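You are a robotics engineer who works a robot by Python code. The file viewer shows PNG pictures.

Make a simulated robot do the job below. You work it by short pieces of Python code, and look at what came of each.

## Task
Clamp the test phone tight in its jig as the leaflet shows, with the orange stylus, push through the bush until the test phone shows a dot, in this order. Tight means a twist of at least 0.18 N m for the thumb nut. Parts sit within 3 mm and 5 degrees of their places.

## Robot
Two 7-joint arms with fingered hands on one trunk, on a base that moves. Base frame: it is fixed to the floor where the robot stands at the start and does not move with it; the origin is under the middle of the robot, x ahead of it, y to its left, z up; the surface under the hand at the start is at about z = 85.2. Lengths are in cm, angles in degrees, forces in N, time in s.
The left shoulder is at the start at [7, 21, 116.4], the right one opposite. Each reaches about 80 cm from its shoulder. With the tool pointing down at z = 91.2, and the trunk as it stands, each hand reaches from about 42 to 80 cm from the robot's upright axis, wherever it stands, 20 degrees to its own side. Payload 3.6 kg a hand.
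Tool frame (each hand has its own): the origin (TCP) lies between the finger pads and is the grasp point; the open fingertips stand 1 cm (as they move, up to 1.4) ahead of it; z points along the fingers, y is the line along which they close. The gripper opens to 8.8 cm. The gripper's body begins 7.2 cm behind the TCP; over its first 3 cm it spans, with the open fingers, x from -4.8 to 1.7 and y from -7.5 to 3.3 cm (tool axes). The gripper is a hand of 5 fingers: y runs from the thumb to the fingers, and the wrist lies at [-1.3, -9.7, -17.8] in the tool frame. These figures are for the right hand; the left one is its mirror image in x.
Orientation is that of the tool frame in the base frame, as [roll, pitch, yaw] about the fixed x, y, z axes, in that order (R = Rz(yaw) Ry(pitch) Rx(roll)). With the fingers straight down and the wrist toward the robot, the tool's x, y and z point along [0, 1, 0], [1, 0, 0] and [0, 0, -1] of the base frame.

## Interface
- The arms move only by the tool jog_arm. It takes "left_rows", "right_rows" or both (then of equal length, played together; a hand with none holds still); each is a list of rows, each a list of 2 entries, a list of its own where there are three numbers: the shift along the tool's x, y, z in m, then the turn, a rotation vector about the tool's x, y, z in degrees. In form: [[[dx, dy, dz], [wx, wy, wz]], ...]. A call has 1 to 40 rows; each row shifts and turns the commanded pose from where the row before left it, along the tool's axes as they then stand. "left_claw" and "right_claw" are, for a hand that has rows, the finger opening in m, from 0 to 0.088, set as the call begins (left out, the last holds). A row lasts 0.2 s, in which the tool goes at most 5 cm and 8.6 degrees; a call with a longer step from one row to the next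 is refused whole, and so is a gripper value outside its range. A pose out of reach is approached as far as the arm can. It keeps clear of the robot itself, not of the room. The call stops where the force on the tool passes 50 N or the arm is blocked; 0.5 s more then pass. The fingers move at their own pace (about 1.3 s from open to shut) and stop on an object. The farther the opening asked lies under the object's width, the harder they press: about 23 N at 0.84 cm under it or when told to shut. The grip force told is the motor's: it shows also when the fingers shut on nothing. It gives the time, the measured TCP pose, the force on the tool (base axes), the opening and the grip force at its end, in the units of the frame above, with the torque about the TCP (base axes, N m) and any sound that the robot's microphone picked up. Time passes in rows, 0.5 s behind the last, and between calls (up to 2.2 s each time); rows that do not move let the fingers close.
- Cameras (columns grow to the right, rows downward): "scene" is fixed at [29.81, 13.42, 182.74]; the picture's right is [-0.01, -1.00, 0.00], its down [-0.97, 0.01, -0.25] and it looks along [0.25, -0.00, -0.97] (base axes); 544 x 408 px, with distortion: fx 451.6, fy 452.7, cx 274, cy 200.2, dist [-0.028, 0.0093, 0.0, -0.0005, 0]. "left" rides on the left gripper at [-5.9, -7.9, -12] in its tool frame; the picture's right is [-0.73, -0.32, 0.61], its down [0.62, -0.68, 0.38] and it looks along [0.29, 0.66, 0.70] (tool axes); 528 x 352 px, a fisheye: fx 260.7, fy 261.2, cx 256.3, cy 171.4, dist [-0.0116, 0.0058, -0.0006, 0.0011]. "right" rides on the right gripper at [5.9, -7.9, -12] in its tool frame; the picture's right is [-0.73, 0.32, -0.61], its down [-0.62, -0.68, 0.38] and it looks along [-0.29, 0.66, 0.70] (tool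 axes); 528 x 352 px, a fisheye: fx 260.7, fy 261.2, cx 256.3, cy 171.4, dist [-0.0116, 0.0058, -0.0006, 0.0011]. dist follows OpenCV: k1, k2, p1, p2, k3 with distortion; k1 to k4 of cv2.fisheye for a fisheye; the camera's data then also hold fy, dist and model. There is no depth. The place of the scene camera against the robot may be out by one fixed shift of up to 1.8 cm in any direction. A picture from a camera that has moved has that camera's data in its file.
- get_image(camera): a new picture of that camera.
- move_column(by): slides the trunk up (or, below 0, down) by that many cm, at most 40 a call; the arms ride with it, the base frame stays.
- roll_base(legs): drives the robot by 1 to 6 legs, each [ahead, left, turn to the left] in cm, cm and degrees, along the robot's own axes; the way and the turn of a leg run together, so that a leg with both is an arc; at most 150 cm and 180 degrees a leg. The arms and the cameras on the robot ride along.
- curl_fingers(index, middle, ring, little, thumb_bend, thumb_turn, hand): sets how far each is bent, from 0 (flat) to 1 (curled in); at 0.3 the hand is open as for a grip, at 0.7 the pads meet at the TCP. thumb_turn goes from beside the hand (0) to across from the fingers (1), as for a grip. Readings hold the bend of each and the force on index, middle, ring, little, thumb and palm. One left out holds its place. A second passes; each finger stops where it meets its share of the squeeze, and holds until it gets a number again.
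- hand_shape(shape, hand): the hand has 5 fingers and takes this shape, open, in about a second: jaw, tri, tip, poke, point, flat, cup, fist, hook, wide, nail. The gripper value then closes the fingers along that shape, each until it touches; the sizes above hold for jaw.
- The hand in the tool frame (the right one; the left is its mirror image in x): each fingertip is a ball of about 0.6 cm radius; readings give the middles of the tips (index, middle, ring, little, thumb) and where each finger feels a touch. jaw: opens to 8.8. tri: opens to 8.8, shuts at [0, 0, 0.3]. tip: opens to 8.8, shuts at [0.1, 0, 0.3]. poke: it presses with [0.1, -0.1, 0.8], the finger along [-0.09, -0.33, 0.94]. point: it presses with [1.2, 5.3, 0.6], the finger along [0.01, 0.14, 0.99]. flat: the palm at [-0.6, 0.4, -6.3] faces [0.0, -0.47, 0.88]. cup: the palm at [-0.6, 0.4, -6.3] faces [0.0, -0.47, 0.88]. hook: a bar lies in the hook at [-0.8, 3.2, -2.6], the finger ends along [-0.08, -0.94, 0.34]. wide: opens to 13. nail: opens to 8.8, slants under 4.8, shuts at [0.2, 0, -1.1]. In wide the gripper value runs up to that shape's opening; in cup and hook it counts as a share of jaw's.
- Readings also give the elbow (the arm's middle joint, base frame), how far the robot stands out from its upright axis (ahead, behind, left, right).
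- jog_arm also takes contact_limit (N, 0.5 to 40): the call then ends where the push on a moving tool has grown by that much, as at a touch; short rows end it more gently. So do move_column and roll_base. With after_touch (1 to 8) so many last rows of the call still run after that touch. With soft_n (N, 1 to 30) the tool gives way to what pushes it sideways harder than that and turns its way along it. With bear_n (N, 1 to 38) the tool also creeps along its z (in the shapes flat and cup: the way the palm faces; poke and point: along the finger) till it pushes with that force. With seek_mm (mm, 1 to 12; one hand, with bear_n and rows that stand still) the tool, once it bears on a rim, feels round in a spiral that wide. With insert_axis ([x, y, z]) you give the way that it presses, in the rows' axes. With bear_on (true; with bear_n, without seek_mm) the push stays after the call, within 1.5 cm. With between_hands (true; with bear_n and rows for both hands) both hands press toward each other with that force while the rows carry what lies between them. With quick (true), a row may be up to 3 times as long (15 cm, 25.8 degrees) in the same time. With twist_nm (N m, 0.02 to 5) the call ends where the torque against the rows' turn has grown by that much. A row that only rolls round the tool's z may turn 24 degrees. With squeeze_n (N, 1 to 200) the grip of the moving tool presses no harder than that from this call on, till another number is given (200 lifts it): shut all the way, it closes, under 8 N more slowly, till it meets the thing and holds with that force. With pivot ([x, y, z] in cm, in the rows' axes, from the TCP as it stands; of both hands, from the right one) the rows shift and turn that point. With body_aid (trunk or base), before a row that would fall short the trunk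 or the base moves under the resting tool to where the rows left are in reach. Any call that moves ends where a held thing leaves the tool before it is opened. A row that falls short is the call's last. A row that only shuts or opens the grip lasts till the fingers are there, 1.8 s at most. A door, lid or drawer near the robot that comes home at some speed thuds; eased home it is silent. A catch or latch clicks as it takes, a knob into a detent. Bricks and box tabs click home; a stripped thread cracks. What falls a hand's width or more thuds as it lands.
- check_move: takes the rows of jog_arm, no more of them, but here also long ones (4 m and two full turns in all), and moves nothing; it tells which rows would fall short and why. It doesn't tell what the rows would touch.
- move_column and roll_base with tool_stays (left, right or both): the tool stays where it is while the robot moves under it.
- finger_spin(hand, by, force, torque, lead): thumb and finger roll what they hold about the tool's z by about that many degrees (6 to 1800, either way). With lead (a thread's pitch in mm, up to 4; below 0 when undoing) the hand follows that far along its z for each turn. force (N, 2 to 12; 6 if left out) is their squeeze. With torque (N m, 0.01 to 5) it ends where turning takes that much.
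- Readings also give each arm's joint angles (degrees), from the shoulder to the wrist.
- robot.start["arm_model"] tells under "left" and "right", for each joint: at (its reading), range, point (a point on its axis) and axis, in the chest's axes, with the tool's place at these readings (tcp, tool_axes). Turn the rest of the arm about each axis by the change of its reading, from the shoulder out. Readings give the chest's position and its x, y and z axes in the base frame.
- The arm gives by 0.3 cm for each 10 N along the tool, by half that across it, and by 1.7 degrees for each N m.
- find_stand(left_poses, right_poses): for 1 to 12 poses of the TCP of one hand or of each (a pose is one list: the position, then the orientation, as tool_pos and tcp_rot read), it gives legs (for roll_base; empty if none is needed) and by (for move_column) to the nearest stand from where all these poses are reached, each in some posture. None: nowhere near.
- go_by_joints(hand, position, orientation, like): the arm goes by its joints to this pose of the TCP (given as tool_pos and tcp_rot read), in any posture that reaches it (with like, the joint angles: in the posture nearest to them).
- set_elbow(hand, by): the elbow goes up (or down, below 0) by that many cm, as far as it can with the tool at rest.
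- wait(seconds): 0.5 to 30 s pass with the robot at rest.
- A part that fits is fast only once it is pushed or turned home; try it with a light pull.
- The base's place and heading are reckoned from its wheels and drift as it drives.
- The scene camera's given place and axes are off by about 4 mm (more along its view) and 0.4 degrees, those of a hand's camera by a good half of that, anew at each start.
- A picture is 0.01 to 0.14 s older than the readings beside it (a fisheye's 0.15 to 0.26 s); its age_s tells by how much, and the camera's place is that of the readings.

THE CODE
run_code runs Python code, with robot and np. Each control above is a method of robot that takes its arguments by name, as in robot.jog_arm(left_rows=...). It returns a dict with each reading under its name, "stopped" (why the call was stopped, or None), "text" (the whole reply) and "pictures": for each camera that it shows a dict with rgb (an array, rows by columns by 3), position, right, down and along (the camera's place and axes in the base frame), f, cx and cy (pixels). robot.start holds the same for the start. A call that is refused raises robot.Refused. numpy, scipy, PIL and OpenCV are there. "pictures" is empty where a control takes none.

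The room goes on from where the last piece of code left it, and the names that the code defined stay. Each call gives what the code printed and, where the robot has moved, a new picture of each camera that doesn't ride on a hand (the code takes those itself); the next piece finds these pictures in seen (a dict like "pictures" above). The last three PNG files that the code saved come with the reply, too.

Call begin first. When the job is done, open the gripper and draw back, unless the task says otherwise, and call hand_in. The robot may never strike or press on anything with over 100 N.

Request:
begin()

```text
The code runs in /workdir/runs/start0.
time: 0.0
left_tool_pos: [46.41, 32.95, 112.5]
left_tcp_rot: [-179.9, 0.1, 90.0]
left_contact_force: [0.4, 0.1, 0.1]
left_moment: [-0.03, -0.01, -0.02]
left_opening: 8.76
left_gripper_force: 0.0
left_shape: jaw
left_bend: [0.3, 0.3, 0.3, 0.3, 0.3, 0.97]
left_finger forces: [0.1, 0.0, 0.0, 0.0, 0.0, 0.1]
left_fingertips: [[-0.55, 4.85, 0.22], [0.84, 5.04, 0.3], [2.28, 5.1, 0.07], [3.55, 4.74, -1.57], [0.03, -5.0, 0.11]]
left_joint angles: [-5.0, 114.8, 18.8, 119.7, 94.2, -58.8, 41.5]
left_elbow: [10.85, 48.53, 130.09]
right_tool_pos: [57.64, -1.2, 115.09]
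right_tcp_rot: [-179.9, 0.2, 89.9]
right_contact_force: [0.5, -0.6, 0.3]
right_moment: [0.0, 0.0, 0.0]
right_opening: 8.78
right_gripper_force: 0.0
right_shape: jaw
right_bend: [0.3, 0.3, 0.3, 0.3, 0.3, 0.97]
right_finger forces: [0.0, 0.1, 0.0, 0.0, 0.0, 0.1]
right_fingertips: [[0.46, 4.94, 0.22], [-0.88, 4.96, 0.31], [-2.26, 4.98, -0.07], [-3.56, 4.89, -1.56], [0.0, -5.02, 0.12]]
right_joint angles: [115.7, 18.8, -94.8, 86.4, 79.7, -80.9, 68.9]
right_elbow: [34.13, -28.31, 129.24]
trunk travel left (down, up): [-70.0, 24.0]
robot x, y, heading: [0.01, -0.22, -0.1]
stands out: [64.0, 26.7, 56.4, 34.4]
chest position: [0.3, 0.12, 116.36]
chest axes: [[1.0, 0.0, -0.0026], [0.0, 1.0, -0.0012], [0.0026, 0.0012, 1.0]]
at 0 s; pictures: scene
```

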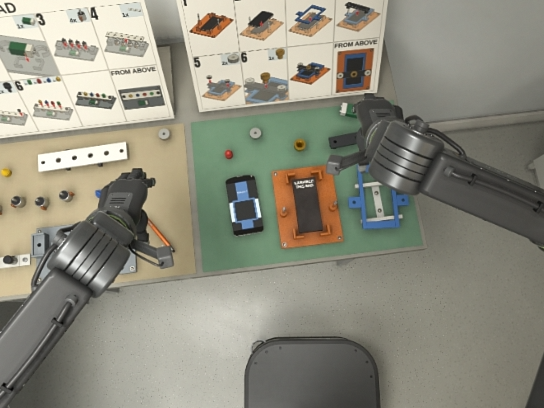

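```python
from PIL import Image
import numpy as np, cv2
print(robot.start.keys())
for k,v in robot.start.items():
    if k not in('pictures','text'): print(k,v)
def save(p,name,scale=2,box=None):
    im=Image.fromarray(p['rgb'])
    if box: im=im.crop(box)
    im=im.resize((int(im.width*scale),int(im.height*scale)),Image.LANCZOS)
    im.save(name)
s=robot.get_image(camera='scene')
print(s.keys(), s['pictures'].keys())
p=s['pictures']['scene']
print({k:v for k,v in p.items() if k!='rgb'})
save(p,'a.png',3)
l=robot.get_image(camera='left')['pictures']['left'];save(l,'l.png',2)
r=robot.get_image(camera='right')['pictures']['right'];save(r,'r.png',2)
print({k:v for k,v in r.items() if k!='rgb'})
```

```text
dict_keys(['stopped', 'text', 'time', 'left_tool_pos', 'left_tcp_rot', 'left_contact_force', 'left_moment', 'left_opening', 'left_gripper_force', 'left_shape', 'left_bend', 'left_finger forces', 'left_fingertips', 'left_joint angles', 'left_elbow', 'right_tool_pos', 'right_tcp_rot', 'right_contact_force', 'right_moment', 'right_opening', 'right_gripper_force', 'right_shape', 'right_bend', 'right_finger forces', 'right_fingertips', 'right_joint angles', 'right_elbow', 'trunk travel left (down, up)', 'robot x, y, heading', 'stands out', 'chest position', 'chest axes', 'pictures', 'arm_model'])
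stopped None
time 0.0
left_tool_pos [46.41, 32.95, 112.5]
left_tcp_rot [-179.9, 0.1, 90.0]
left_contact_force [0.4, 0.1, 0.1]
left_moment [-0.03, -0.01, -0.02]
left_opening 8.76
left_gripper_force 0.0
left_shape jaw
left_bend [0.3, 0.3, 0.3, 0.3, 0.3, 0.97]
left_finger forces [0.1, 0.0, 0.0, 0.0, 0.0, 0.1]
left_fingertips [[-0.55, 4.85, 0.22], [0.84, 5.04, 0.3], [2.28, 5.1, 0.07], [3.55, 4.74, -1.57], [0.03, -5.0, 0.11]]
left_joint angles [-5.0, 114.8, 18.8, 119.7, 94.2, -58.8, 41.5]
left_elbow [10.85, 48.53, 130.09]
right_tool_pos [57.64, -1.2, 115.09]
right_tcp_rot [-179.9, 0.2, 89.9]
right_contact_force [0.5, -0.6, 0.3]
right_moment [0.0, 0.0, 0.0]
right_opening 8.78
right_gripper_force 0.0
right_shape jaw
right_bend [0.3, 0.3, 0.3, 0.3, 0.3, 0.97]
right_finger forces [0.0, 0.1, 0.0, 0.0, 0.0, 0.1]
right_fingertips [[0.46, 4.94, 0.22], [-0.88, 4.96, 0.31], [-2.26, 4.98, -0.07], [-3.56, 4.89, -1.56], [0.0, -5.02, 0.12]]
right_joint angles [115.7, 18.8, -94.8, 86.4, 79.7, -80.9, 68.9]
right_elbow [34.13, -28.31, 129.24]
trunk travel left (down, up) [-70.0, 24.0]
robot x, y, heading [0.01, -0.22, -0.1]
stands out [64.0, 26.7, 56.4, 34.4]
chest position [0.3, 0.12, 116.36]
chest axes [[1.0, 0.0, -0.0026], [0.0, 1.0, -0.0012], [0.0026, 0.0012, 1.0]]
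arm_model {'left': {'at': [-5.0, 114.83, 18.75, 119.7, 94.23, -58.83, 41.51], 'range': [[-66.0, 170.0], [-23.0, 147.0], [-147.0, 147.0], [2.0, 144.0], [-164.0, 164.0], [-81.0, 81.0], [-172.0, 172.0]], 'point': [[6.7, 14.1, 0.05], [6.7, 20.89, 0.06], [7.03, 29.24, 3.92], [10.61, 48.32, 13.54], [19.77, 45.14, 14.67], [36.07, 33.91, 14.17], [39.4, 33.92, 9.79]], 'axis': [[0.0, -1.0, -0.0012], [0.9964, 0.0001, -0.0847], [-0.0355, -0.9071, -0.4195], [0.2476, 0.3987, -0.883], [-0.8234, 0.5669, 0.0251], [-0.5275, -0.7483, -0.4021], [-0.6052, -0.0012, 0.7961]], 'slides': [False, False, False, False, False, False, False], 'tcp': [45.84, 32.68, -3.57], 'tool_axes': [[0.0, 1.0, 0.0014], [1.0, 0.0, 0.0043], [0.0043, 0.0014, -1.0]]}, 'right': {'at': [115.7, 18.79, -94.85, 86.36, 79.66, -80.92, 68.86], 'range': [[-66.0, 170.0], [-23.0, 147.0], [-147.0, 147.0], [2.0, 144.0], [-164.0, 164.0], [-81.0, 81.0], [-172.0, 172.0]], 'point': [[6.7, -14.37, 0.02], [6.7, -21.17, 0.01], [14.54, -24.13, 3.8], [33.78, -28.31, 12.85], [39.73, -20.84, 14.88], [47.24, -2.61, 16.69], [50.57, -2.6, 12.31]], 'axis': [[0.0, -1.0, -0.0012], [0.436, 0.0011, -0.8999], [0.852, -0.3225, 0.4124], [-0.4099, 0.0789, 0.9087], [0.3791, 0.9208, 0.0911], [0.7425, -0.3615, 0.5639], [0.6051, 0.001, -0.7961]], 'slides': [False, False, False, False, False, False, False], 'tcp': [57.0, -1.33, -1.06], 'tool_axes': [[0.0, 1.0, 0.0013], [1.0, 0.0, 0.0042], [0.0042, 0.0013, -1.0]]}}
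dict_keys(['stopped', 'text', 'taken', 'pictures']) dict_keys(['scene'])
{'position': array([ 29.81,  13.42, 182.74]), 'right': array([-0.0088, -1.    ,  0.    ]), 'down': array([-0.9693,  0.0085, -0.2458]), 'along': array([ 0.2458, -0.0022, -0.9693]), 'f': 451.6, 'cx': 274.0, 'cy': 200.2, 'fy': 452.7, 'dist': array([-0.028 ,  0.0093,  0.    , -0.0005,  0.    ]), 'model': 'radial', 'age_s': 0.047}
{'position': array([ 49.76,   4.9 , 127.16]), 'right': array([ 0.3243, -0.7245,  0.6082]), 'down': array([-0.6821, -0.6246, -0.3803]), 'along': array([ 0.6555, -0.2914, -0.6967]), 'f': 260.7, 'cx': 256.3, 'cy': 171.4, 'fy': 261.2, 'dist': array([-0.0116,  0.0058, -0.0006,  0.0011]), 'model': 'fisheye', 'age_s': 0.185}
at 0 s; pictures: a.png, l.png, r.png
```

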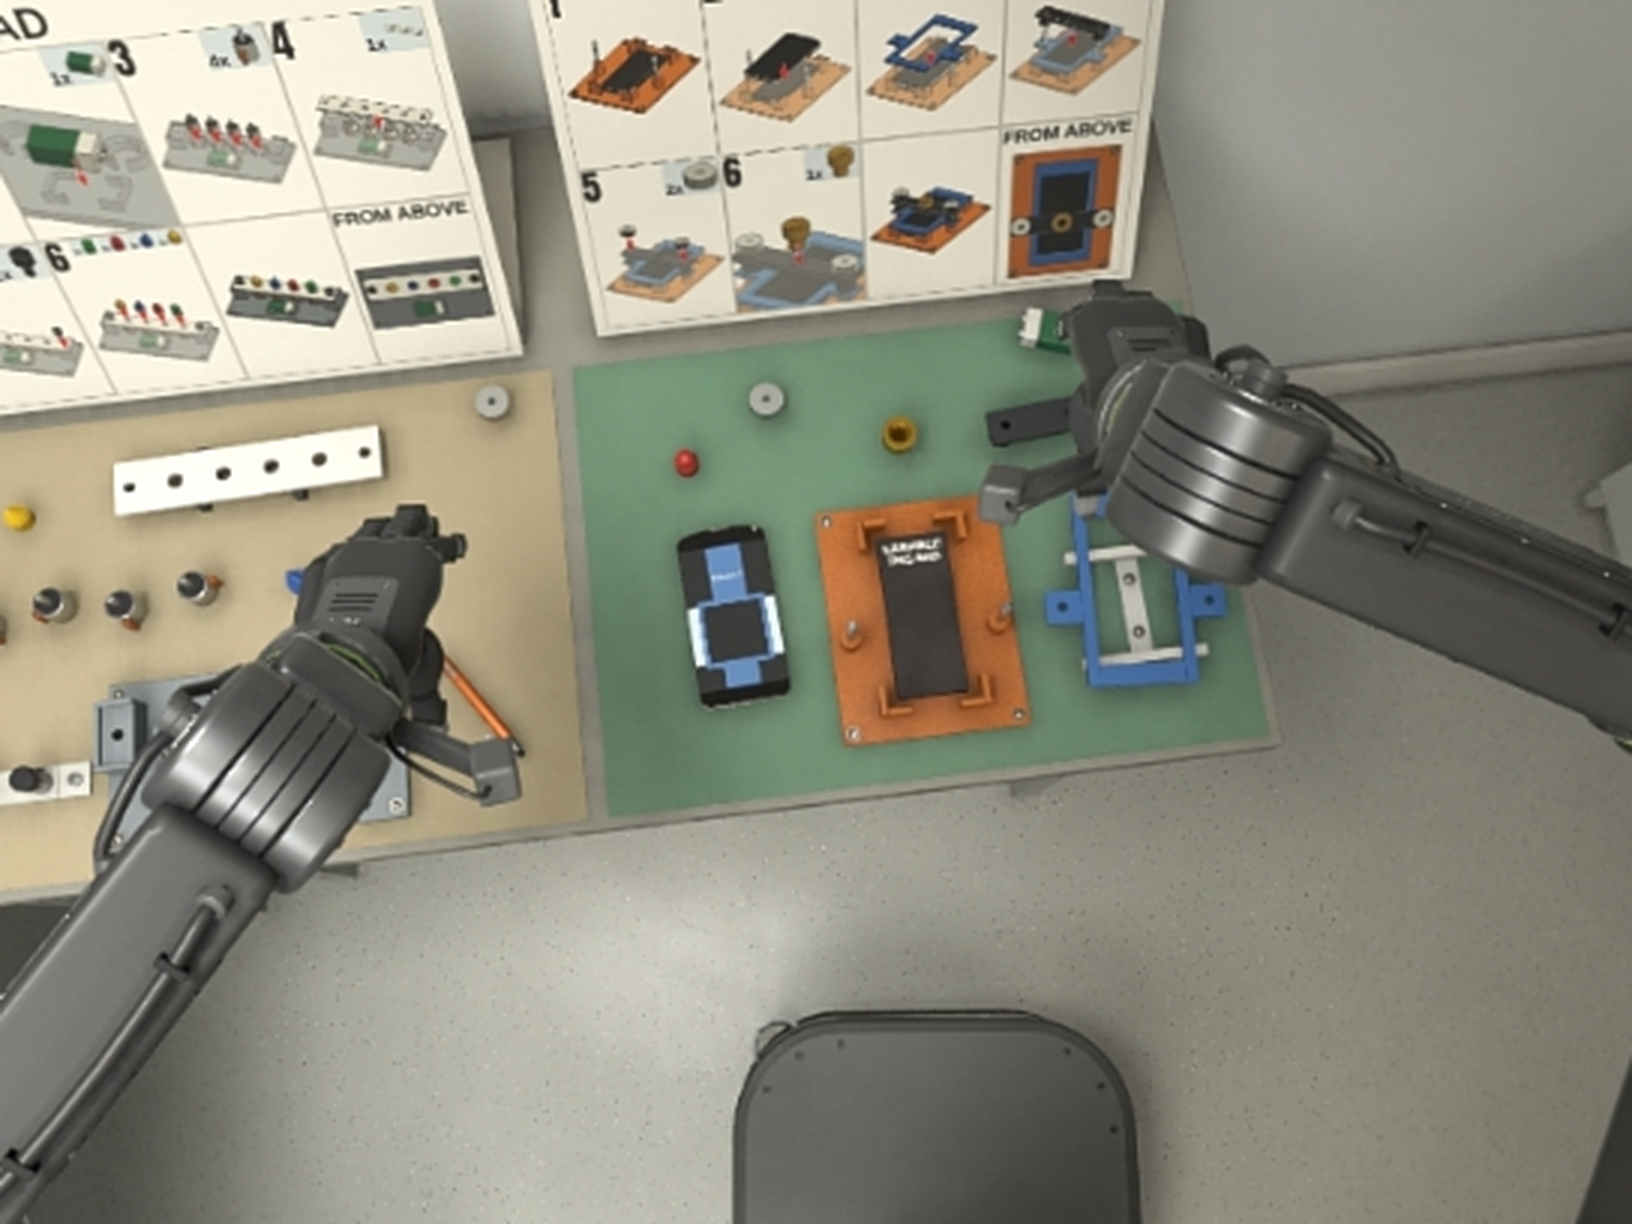

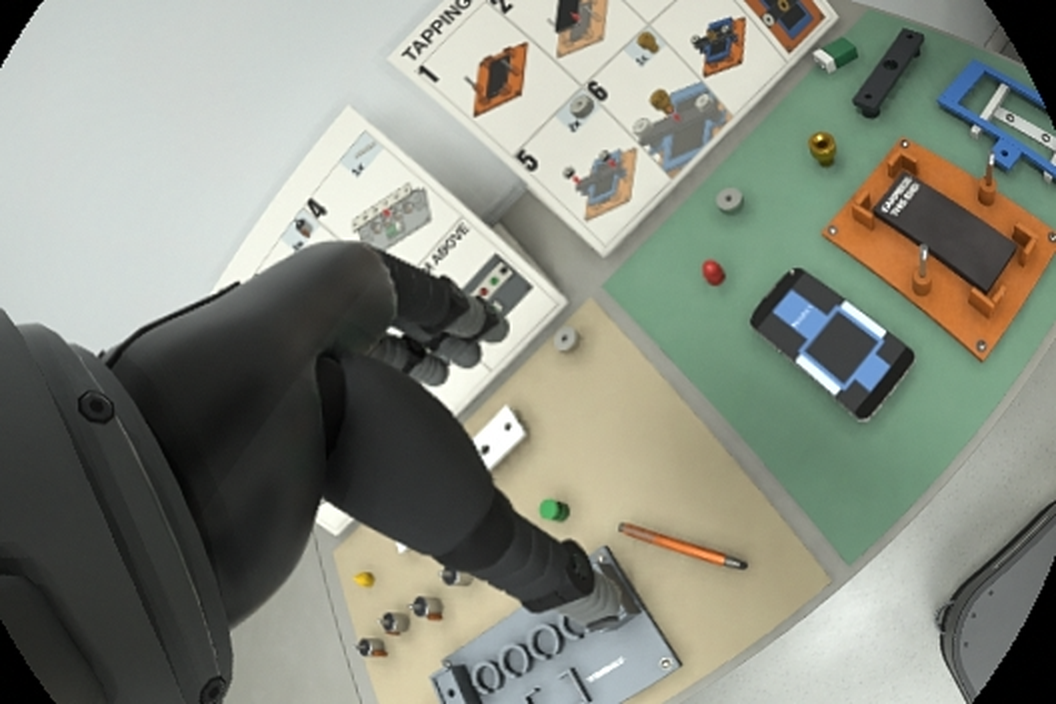

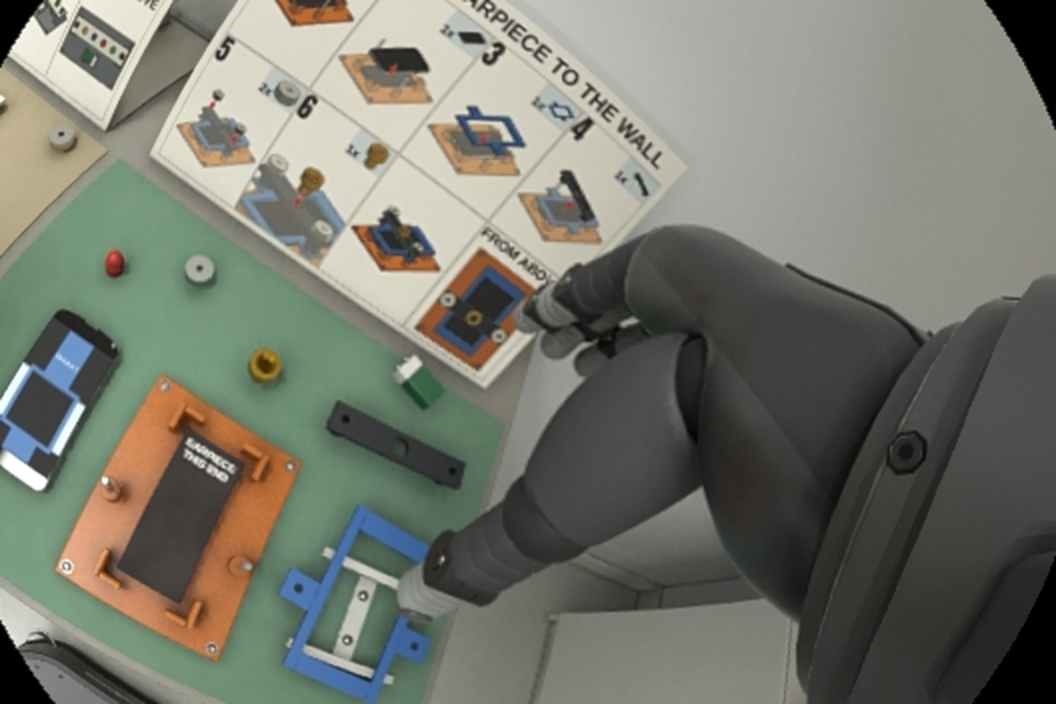

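```python
import time
from scipy.spatial.transform import Rotation as Rot
np.set_printoptions(precision=2,suppress=True,linewidth=160)
def ray(p,u,v):
    K=np.array([[p['f'],0,p['cx']],[0,p.get('fy',p['f']),p['cy']],[0,0,1.]])
    pt=np.array([[[u,v]]],float)
    if p.get('model')=='fisheye':
        xd=(u-p['cx'])/p['f']; yd=(v-p['cy'])/p['fy']; td=np.hypot(xd,yd); k=p['dist']; t=td
        for _ in range(20):
            t=td/(1+k[0]*t**2+k[1]*t**4+k[2]*t**6+k[3]*t**8)
        s=np.sin(t)/max(td,1e-9)
        c=np.array([xd*s,yd*s,np.cos(t)])
    else:
        n=cv2.undistortPoints(pt,K,np.array(p['dist']))[0,0]; c=np.array([n[0],n[1],1.])
    d=c[0]*np.array(p['right'])+c[1]*np.array(p['down'])+c[2]*np.array(p['along'])
    return np.array(p['position'],float),d/np.linalg.norm(d)
def bp(p,u,v,z):
    o,d=ray(p,u,v); return o+d*(z-o[2])/d[2]
def proj(p,X):
    X=np.asarray(X,float); D=X-np.array(p['position'])
    c=np.stack([D@p['right'],D@p['down'],D@p['along']],-1)
    k=p['dist']
    if p.get('model')=='fisheye':
        r=np.hypot(c[...,0],c[...,1]); t=np.arctan2(r,c[...,2])
        td=t*(1+k[0]*t**2+k[1]*t**4+k[2]*t**6+k[3]*t**8); s=td/np.maximum(r,1e-9)
        return np.stack([p['cx']+p['f']*c[...,0]*s,p['cy']+p['fy']*c[...,1]*s],-1)
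    x=c[...,0]/c[...,2]; y=c[...,1]/c[...,2]; r2=x*x+y*y
    q=1+k[0]*r2+k[1]*r2**2+k[4]*r2**3
    xd=x*q+2*k[2]*x*y+k[3]*(r2+2*x*x); yd=y*q+k[2]*(r2+2*y*y)+2*k[3]*x*y
    return np.stack([p['cx']+p['f']*xd,p['cy']+p['fy']*yd],-1)
def tri(obs):
    A=np.zeros((3,3));b=np.zeros(3);L=[]
    for p,u,v in obs:
        o,d=ray(p,u,v); M=np.eye(3)-np.outer(d,d); A+=M;b+=M@o;L.append((M,o))
    X=np.linalg.solve(A,b)
    return X,[round(float(np.linalg.norm(M@(X-o))),2) for M,o in L]
S0=p; L0=l; R0=r
for n,(u,v) in dict(phone=(735,617),nut1=(766,399),nut2=(492,402),bush=(899,434),red=(686,463),jigTL=(816,512),jigBL=(843,746),jigBR=(1031,722),studL=(850,638),studR=(999,622),frame=(1137,600),stylus_tip=(521,752),tableFR=(1280,745),tableFL=(0,905),leafBL=(598,337),leafBR=(1133,277),matBR=(1183,302)).items():
    print(n,bp(S0,(u+.5)/3-.5,(v+.5)/3-.5,86))
for n,a,b,c in [('nut1',(766,399),(730,200),(200,269)),('nut2',(492,402),(566,338),(62,136)),('bush',(899,434),(821,143),(266,363)),('screwBL',(853,734),(982,347),(67,566)),('screwTL',(826,521),(832,231),(165,386))]:
    print(n,tri([(L0,b[0]/2-.25,b[1]/2-.25),(R0,c[0]/2-.25,c[1]/2-.25)]),tri([(S0,a[0]/3-.33,a[1]/3-.33),(L0,b[0]/2-.25,b[1]/2-.25),(R0,c[0]/2-.25,c[1]/2-.25)]))
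```

```text
phone [53.23 19.67 86.  ]
nut1 [70.35 17.43 86.  ]
nut2 [70.32 38.44 86.  ]
bush [67.42  7.3  86.  ]
red [65.23 23.47 86.  ]
jigTL [61.26 13.66 86.  ]
jigBL [43.67 11.86 86.  ]
jigBR [45.27 -1.72 86.  ]
studL [51.58 11.25 86.  ]
studR [52.69  0.29 86.  ]
frame [54.26 -9.98 86.  ]
stylus_tip [43.43 34.97 86.  ]
tableFR [ 43.43 -19.62  86.  ]
tableFL [32.88 71.28 86.  ]
leafBL [75.63 30.48 86.  ]
leafBR [ 80.41 -11.43  86.  ]
matBR [ 78.24 -15.21  86.  ]
nut1 (array([70.36, 16.82, 86.52]), [0.28, 0.28]) (array([70.2 , 17.02, 86.66]), [0.4, 0.35, 0.35])
nut2 (array([70.38, 37.59, 86.47]), [0.13, 0.13]) (array([70.47, 37.97, 86.17]), [0.48, 0.37, 0.19])
bush (array([67.09,  6.91, 88.02]), [0.26, 0.26]) (array([66.72,  7.16, 88.41]), [0.37, 0.22, 0.44])
screwBL (array([44.81, 10.5 , 85.88]), [0.28, 0.28]) (array([44.71, 10.73, 85.97]), [0.43, 0.35, 0.38])
screwTL (array([60.8 , 12.39, 85.9 ]), [0.2, 0.2]) (array([60.66, 12.58, 86.07]), [0.36, 0.25, 0.31])
at 0 s; pictures: none, as the robot has not moved
```

```python
ST=dict(robot.start)
def upd(r):
    for k,v in r.items():
        if k not in('pictures',): ST[k]=v
    return r
def RM(rpy): return Rot.from_euler('xyz',rpy,degrees=True).as_matrix()
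def RPY(R): return Rot.from_matrix(R).as_euler('xyz',degrees=True)
def pose(h): return np.array(ST[h+'_tool_pos'],float),RM(ST[h+'_tcp_rot'])
def Rz(a): return Rot.from_euler('z',a,degrees=True).as_matrix()
def Rx(a): return Rot.from_euler('x',a,degrees=True).as_matrix()
def Ry(a): return Rot.from_euler('y',a,degrees=True).as_matrix()
RD=np.array([[0,1,0],[1,0,0],[0,0,-1.]]).T
def down(yaw=0): return Rz(yaw)@RD   # yaw: heading of tool y (thumb->fingers) from base +x
def mkrows(p0,R0,p1,R1,step=2.5,astep=6,n=None):
    p0=np.array(p0,float);p1=np.array(p1,float)
    rv=Rot.from_matrix(R0.T@R1).as_rotvec()
    if n is None: n=int(max(1,np.ceil(np.linalg.norm(p1-p0)/step),np.ceil(np.degrees(np.linalg.norm(rv))/astep)))
    rows=[];Rc=R0.copy()
    for i in range(n):
        d=Rc.T@(p1-p0)/n/100
        rows.append([d.tolist(),np.degrees(rv/n).tolist()])
        Rc=Rc@Rot.from_rotvec(rv/n).as_matrix()
    return rows
def show(h,r=None,full=False):
    s=f"{h} pos {ST[h+'_tool_pos']} rot {ST[h+'_tcp_rot']} F {ST[h+'_contact_force']} M {ST[h+'_moment']} open {ST[h+'_opening']} gf {ST[h+'_gripper_force']} ff {ST[h+'_finger forces']} j {ST[h+'_joint angles']}"
    if r is not None and r.get('stopped'): s+=' STOPPED: '+str(r['stopped'])
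    print(s)
    if r is not None:
        for line in r['text'].split('\n'):
            key=line.split(':')[0]
            if not (key.startswith('left_') or key.startswith('right_') or key in('time','trunk travel left (down, up)','robot x, y, heading','stands out','chest position','chest axes')) and line.strip(): print('   >',line)
def jog(h,rows,claw=None,quiet=False,**kw):
    a={h+'_rows':rows}
    if claw is not None: a[h+'_claw']=claw
    r=upd(robot.jog_arm(**a,**kw))
    if not quiet or r.get('stopped'): show(h,r)
    return r
def goto(h,p=None,R=None,step=2.5,astep=6,claw=None,quiet=False,n=None,**kw):
    p0,R0=pose(h)
    if p is None:p=p0
    if R is None:R=R0
    rows=mkrows(p0,R0,p,R,step,astep,n)
    while rows:
        r=jog(h,rows[:40],claw,quiet or len(rows)>40,**kw); rows=rows[40:]
        if r.get('stopped'): break
    return r
def rel(h,d,step=1.0,**kw):
    p0,R0=pose(h); return goto(h,p0+np.array(d,float),R0,step=step,**kw)
def chk(h,wps):
    p0,R0=pose(h);rows=[]
    for p,R in wps:
        rows+=mkrows(p0,R0,p,R,n=1); p0,R0=np.array(p,float),R
    r=robot.check_move(**{h+'_rows':rows}); print(r['text']); return r
def img(c): return robot.get_image(camera=c)['pictures'][c]
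Z=[[0,0,0],[0,0,0]]
h2=lambda u,v:(u/2-.25,v/2-.25)
h3=lambda u,v:(u/3-.33,v/3-.33)
BL=tri([(L0,*h2(604,256)),(R0,*h2(150,155)),(S0,*h3(598,337))]);print(BL)
BR=tri([(L0,*h2(839,14)),(R0,*h2(485,388)),(S0,*h3(1133,277))]);print(BR)
P5=tri([(L0,*h2(528,160)),(R0,*h2(225,47)),(S0,*h3(592,186))]);print(P5)
P6=tri([(L0,*h2(597,90)),(R0,*h2(307,105)),(S0,*h3(732,171))]);print(P6)
P1=tri([(L0,*h2(500,78)),(S0,*h3(635,72))]);print(P1)
P4=tri([(R0,*h2(560,215)),(S0,*h3(1075,55))]);print(P4)
```

```text
(array([75.97, 30.06, 85.78]), [0.31, 0.29, 0.51])
(array([ 80.06, -11.26,  86.82]), [0.23, 0.29, 0.07])
(array([82.3 , 29.1 , 96.76]), [0.36, 0.28, 0.31])
(array([83.24, 19.13, 96.92]), [0.31, 0.24, 0.3])
(array([ 86.89,  25.36, 103.11]), [0.26, 0.26])
(array([ 88.51,  -4.28, 102.51]), [0.08, 0.08])
at 0 s; pictures: none, as the robot has not moved
```

```python
CAMR=np.array([5.9,-7.9,-12]);CAML=np.array([-5.9,-7.9,-12])
def sample(p,X):
    uv=proj(p,X).astype(np.float32)
    return cv2.remap(p['rgb'],uv[...,0],uv[...,1],cv2.INTER_CUBIC)
def planeview(p,O,ex,ey,w,h,s):
    a=(np.arange(int(w*s))+.5)/s-w/2; b=(np.arange(int(h*s))+.5)/s-h/2
    X=np.array(O)[None,None]+a[None,:,None]*np.array(ex)+b[:,None,None]*np.array(ey)
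    return sample(p,X)
ex=(BR[0]-BL[0]);ex[2]=0;ex/=np.linalg.norm(ex)
up=P1[0]-BL[0];up-=ex*(up@ex);up/=np.linalg.norm(up);nl=np.cross(ex,up);print(ex,up,nl)
LO=(BL[0]+BR[0])/2+up*15
Image.fromarray(planeview(R0,LO,ex,-up,46,34,28)).save('a.png')
Rl=Rz(6)@Ry(-36)@RD
for t in (LO+ex*8,LO-ex*8):
    C=t+24*nl; P=C-Rl@CAMR; print(C,P); chk('right',[(P,Rl)])
```

```text
[ 0.1 -1.   0. ] [0.51 0.05 0.86] [-0.85 -0.08  0.51]
[ 66.     0.17 111.51] [ 79.99  -4.29 106.45]
every row is in reach
right fingertips at the last pose, as now bent (base frame): [[83.8, -3.3, 109.2], [84.1, -4.7, 109.2], [84.1, -6.1, 109.4], [83.1, -7.5, 110.6], [75.9, -4.6, 103.5]]
[ 64.43  16.1  111.51] [ 78.42  11.63 106.45]
right hand would fall short: row 1 (row 1: joint 2 at its end (1 is at the shoulder); short by 1.3 cm and 1.0 degrees; no clear posture reaches the last pose from here; it does with the base 10.0 cm ahead and 0.0 to the left; with body_aid the robot looks for a place from which the rows are in reach)
right fingertips at the last pose, as now bent (base frame): [[82.2, 12.6, 109.3], [82.5, 11.3, 109.3], [82.5, 9.9, 109.5], [81.5, 8.4, 110.7], [74.3, 11.3, 103.5]]
at 0 s; pictures: scene, a.png
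```

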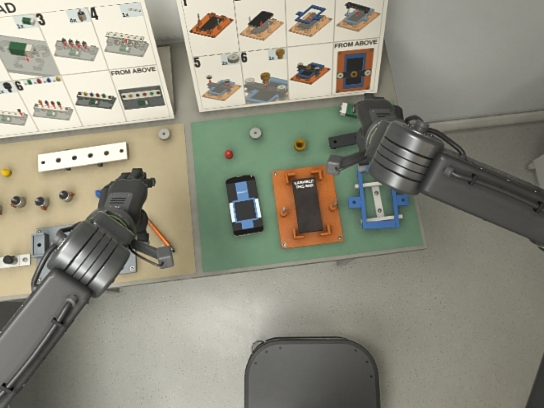

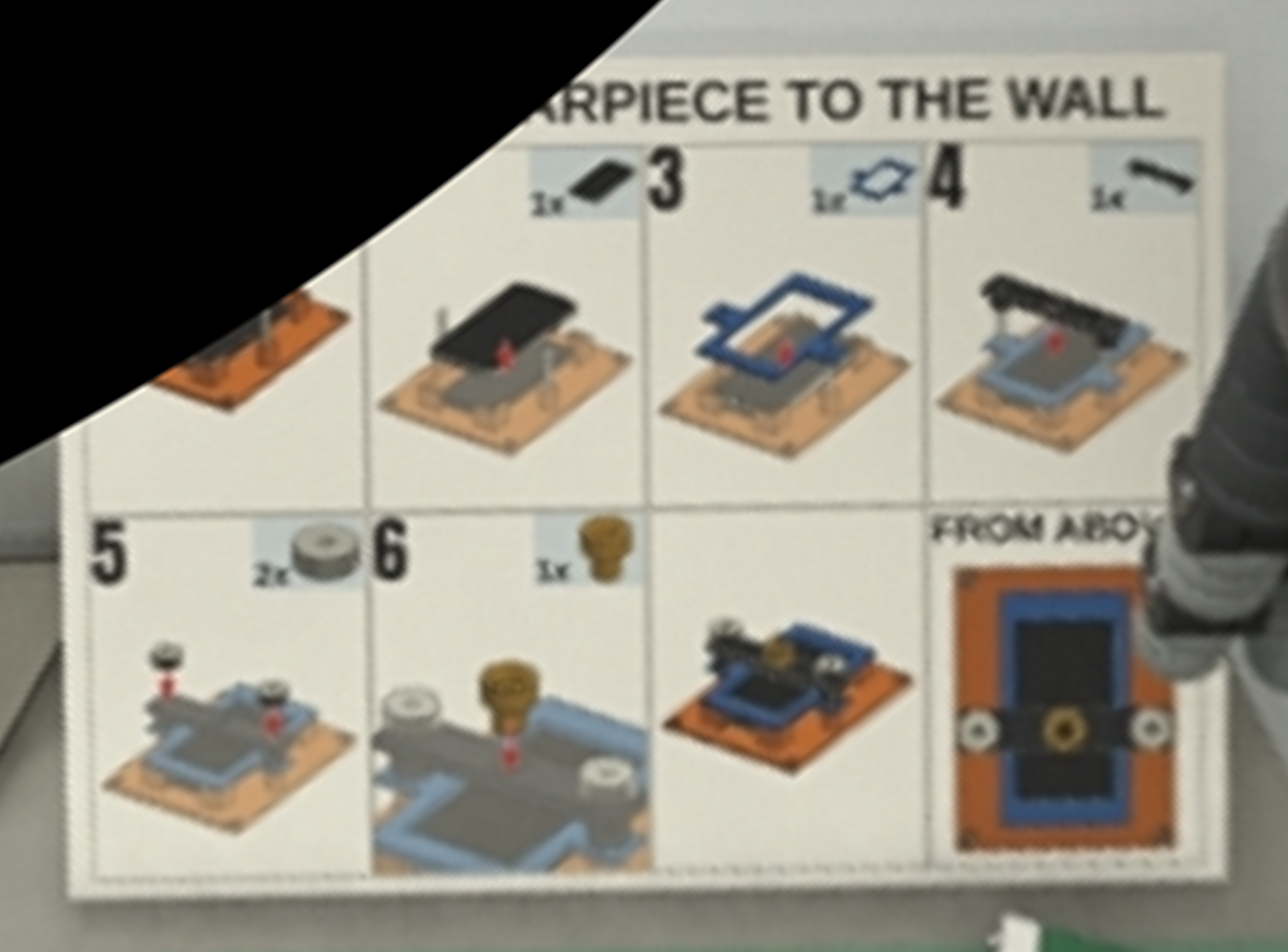

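```python
r=goto('right',[77,-4.3,108],Rl)
A1=img('right');save(A1,'r.png',2)
Image.fromarray(planeview(A1,LO,ex,-up,46,34,32)).save('a.png')
```

```text
right pos [76.66, -3.93, 108.09] rot [143.9, -0.2, 96.0] F [0.2, 0.1, 0.4] M [-0.01, 0.0, 0.02] open 8.77 gf 0.0 ff [0.1, 0.0, 0.0, 0.0, 0.1, 0.0] j [99.1, 16.6, -105.3, 67.0, 29.2, -42.0, 83.8]
   > right joints allow a turn about the tool's z of: [70.0, -30.0]
at 3 s; pictures: scene, r.png, a.png
```

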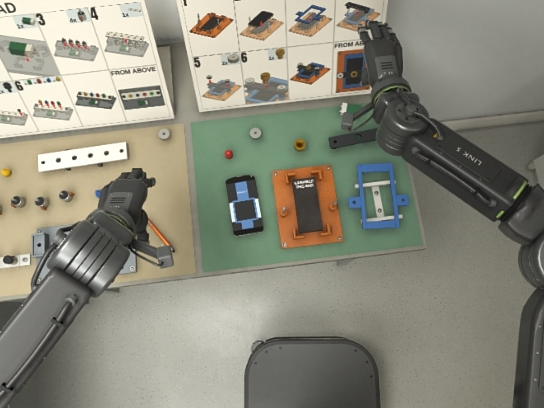

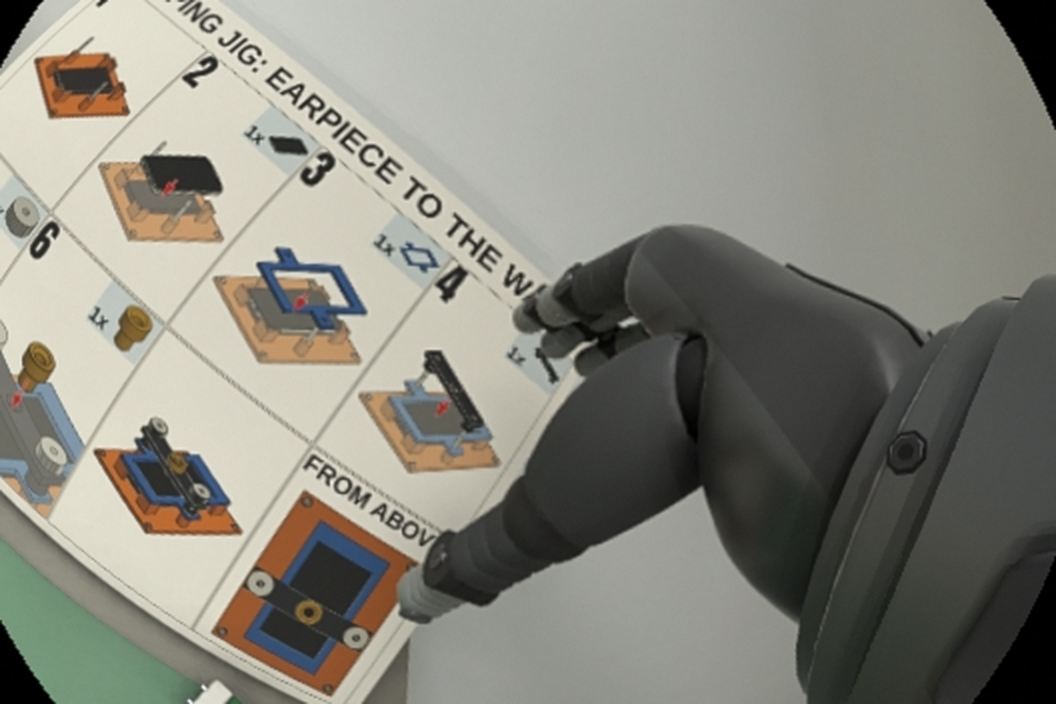

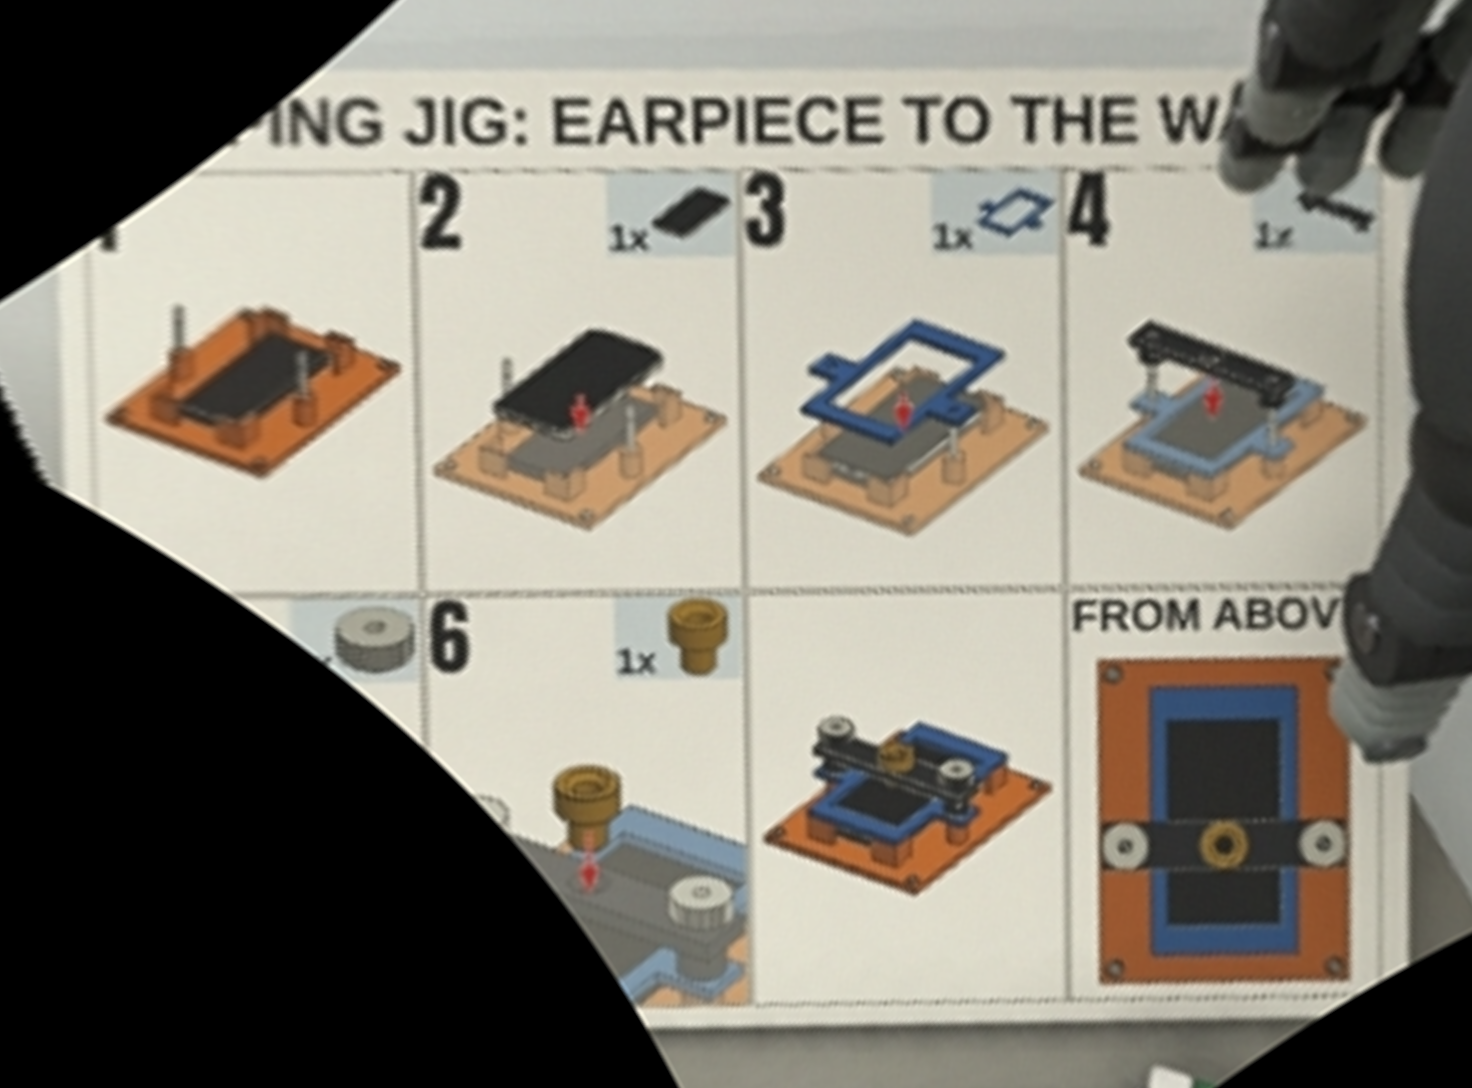

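```python
def top(p,c,z,w=24,h=24,s=40,yaw=0,grid=True):
    exx=Rz(yaw)@np.array([0,-1.,0]); eyy=Rz(yaw)@np.array([-1.,0,0])
    O=np.array([c[0],c[1],z]); im=planeview(p,O,exx,eyy,w,h,s).copy()
    if grid and yaw==0:
        for y in range(int(np.ceil(c[1]-w/2)),int(c[1]+w/2)+1):
            u=int(round((c[1]-y+w/2)*s-.5)); cv2.line(im,(u,0),(u,10),(255,255,0),1)
            if s>=50 or y%2==0: cv2.putText(im,str(y),(u-8,24),0,.45,(255,255,0),1)
        for x in range(int(np.ceil(c[0]-h/2)),int(c[0]+h/2)+1):
            v=int(round((c[0]-x+h/2)*s-.5)); cv2.line(im,(0,v),(10,v),(255,255,0),1)
            if s>=50 or x%2==0: cv2.putText(im,str(x),(12,v+4),0,.45,(255,255,0),1)
    return im
def sv(im,n): Image.fromarray(im).save(n)
V={}
goto('right',[68,-10,104],down(6),quiet=True)
goto('right',[68,-13,98],down(6)); V['a']=img('right'); save(V['a'],'a.png',2.5)
goto('right',[58,-14,98],down(6)); V['b']=img('right'); save(V['b'],'b.png',2.5)
goto('right',[56,0,99],down(6)); V['c']=img('right'); save(V['c'],'c.png',2.5)
```

```text
right pos [67.92, -13.1, 97.87] rot [-179.8, 0.1, 95.9] F [0.3, 0.1, 0.3] M [-0.05, 0.0, -0.02] open 8.78 gf 0.1 ff [0.0, 0.0, 0.1, 0.0, 0.0, 0.1] j [99.7, 28.0, -108.0, 73.7, 74.5, -52.1, 49.0]
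   > right joints allow a turn about the tool's z of: [70.0, -70.0]
right pos [57.98, -14.16, 98.04] rot [179.3, -0.2, 96.3] F [-0.5, 0.0, -0.3] M [0.04, 0.03, -0.03] open 8.78 gf 0.1 ff [0.0, 0.0, 0.0, 0.0, 0.1, 0.0] j [105.2, 42.1, -110.7, 104.1, 63.4, -57.6, 66.8]
   > right joints allow a turn about the tool's z of: [90.0, -100.0]
right pos [56.32, 0.12, 99.44] rot [-179.8, 0.1, 96.3] F [-0.1, -0.3, 0.7] M [0.0, -0.02, 0.02] open 8.78 gf 0.0 ff [0.0, 0.0, 0.1, 0.1, 0.1, 0.1] j [104.9, 20.3, -106.4, 97.8, 65.3, -66.7, 79.8]
   > right joints allow a turn about the tool's z of: [70.0, -110.0]
at 9 s; pictures: scene, a.png, b.png, c.png
```

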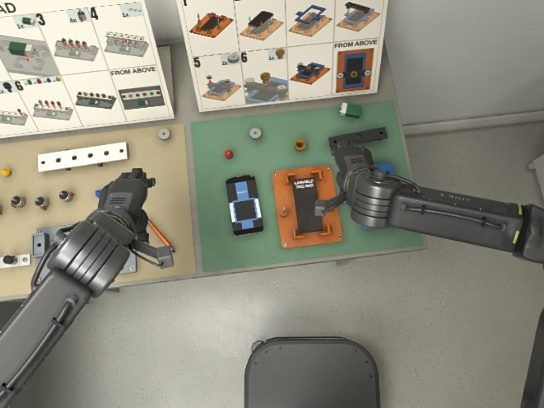

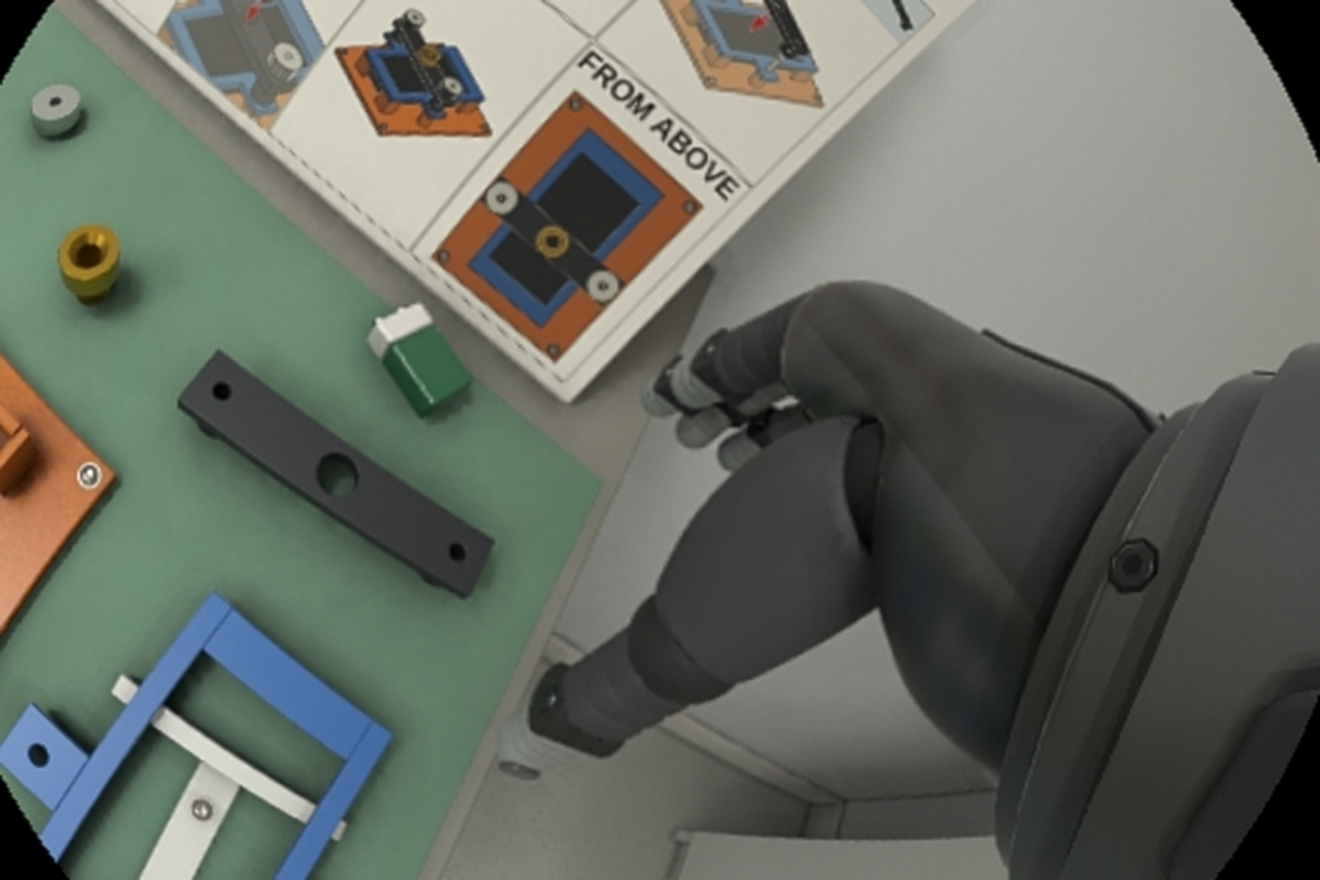

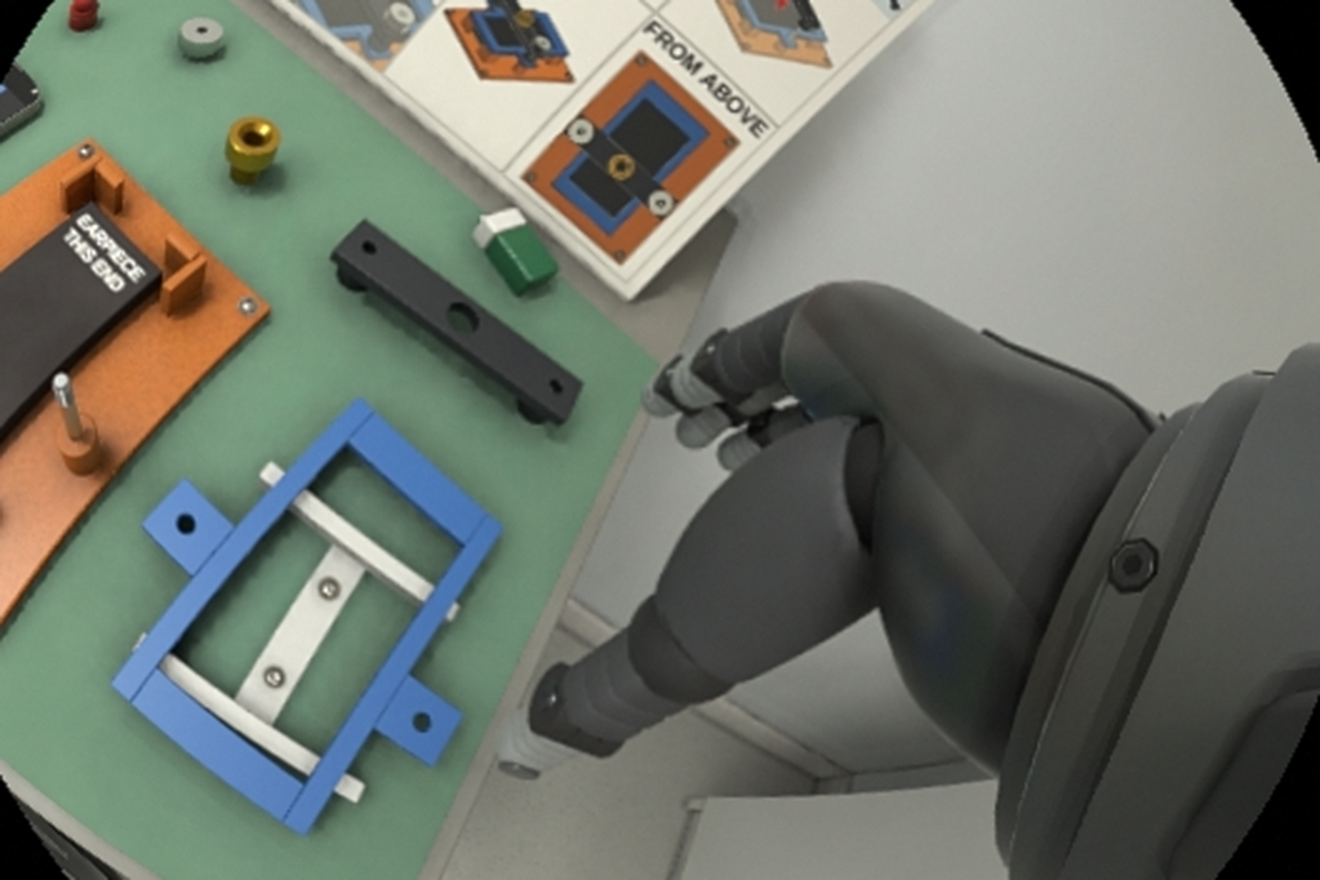

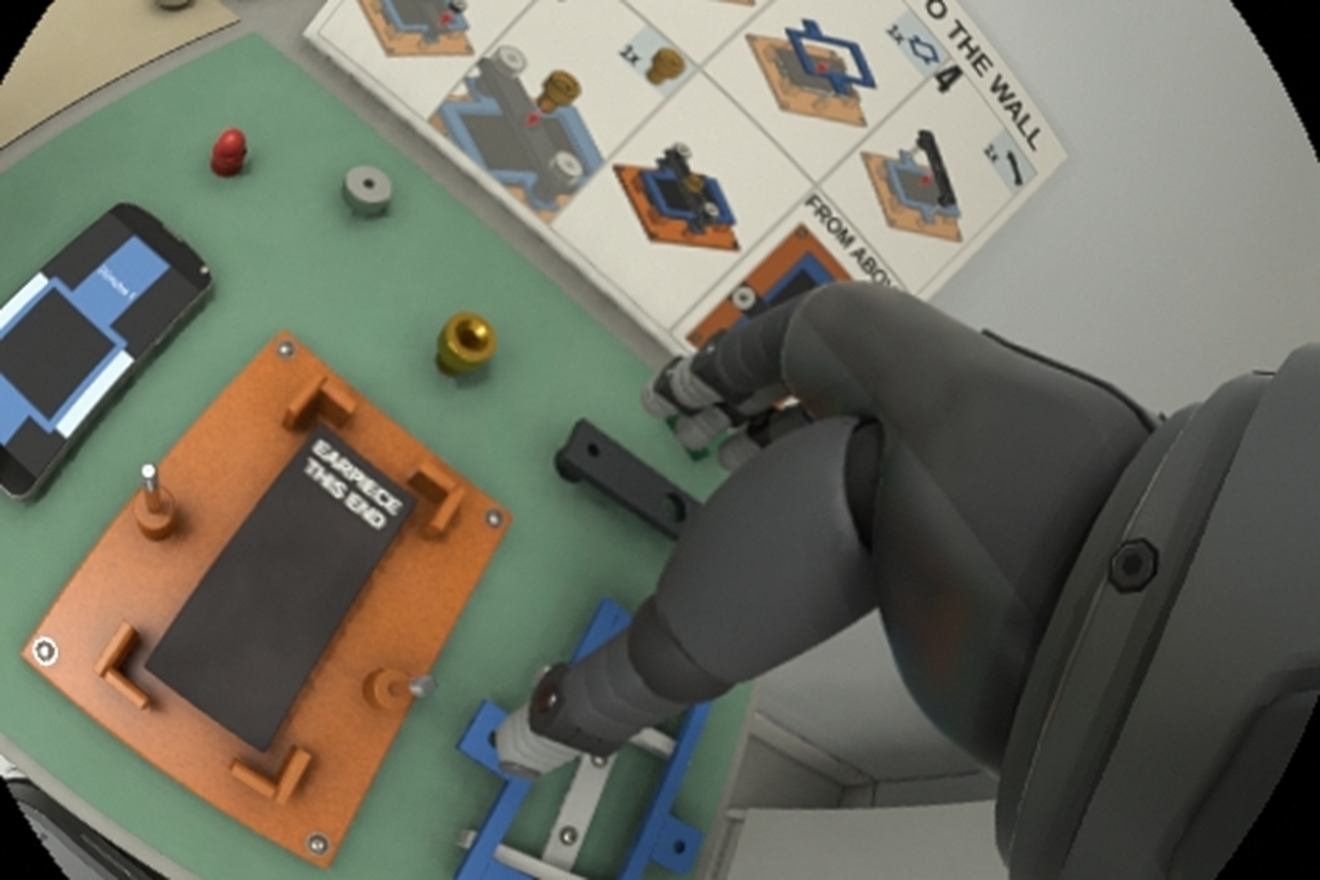

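```python
goto('right',[57,12,98],down(6)); V['d']=img('right'); save(V['d'],'a.png',2.5)
goto('right',[47,10,98],down(6)); V['e']=img('right'); save(V['e'],'b.png',2.5)
goto('right',[48,-4,98],down(6)); V['f']=img('right'); save(V['f'],'c.png',2.5)
```

```text
right pos [57.17, 12.14, 98.06] rot [-179.7, 0.3, 95.7] F [0.7, 0.0, 1.0] M [0.0, 0.0, 0.0] open 8.78 gf 0.0 ff [0.0, 0.0, 0.0, 0.0, 0.1, 0.0] j [99.1, -1.7, -103.8, 75.9, 65.4, -68.9, 80.2]
   > right joints allow a turn about the tool's z of: [40.0, -100.0]
right pos [46.67, 10.0, 97.51] rot [179.8, -0.1, 95.8] F [-0.5, 0.5, 0.2] M [-0.04, 0.01, 0.05] open 8.78 gf 0.0 ff [0.0, 0.0, 0.0, 0.0, 0.0, 0.0] j [108.5, 3.0, -109.7, 103.9, 65.1, -72.2, 103.1]
   > right joints allow a turn about the tool's z of: [50.0, -140.0]
right pos [48.25, -4.13, 98.17] rot [179.8, -0.3, 96.0] F [0.4, 0.0, -0.2] M [0.01, -0.01, 0.0] open 8.78 gf 0.0 ff [0.1, 0.0, 0.0, 0.0, 0.0, 0.0] j [113.1, 28.5, -116.2, 120.8, 60.2, -65.9, 96.3]
   > right joints allow a turn about the tool's z of: [100.0, -140.0]
at 14 s; pictures: scene, a.png, b.png, c.png
```

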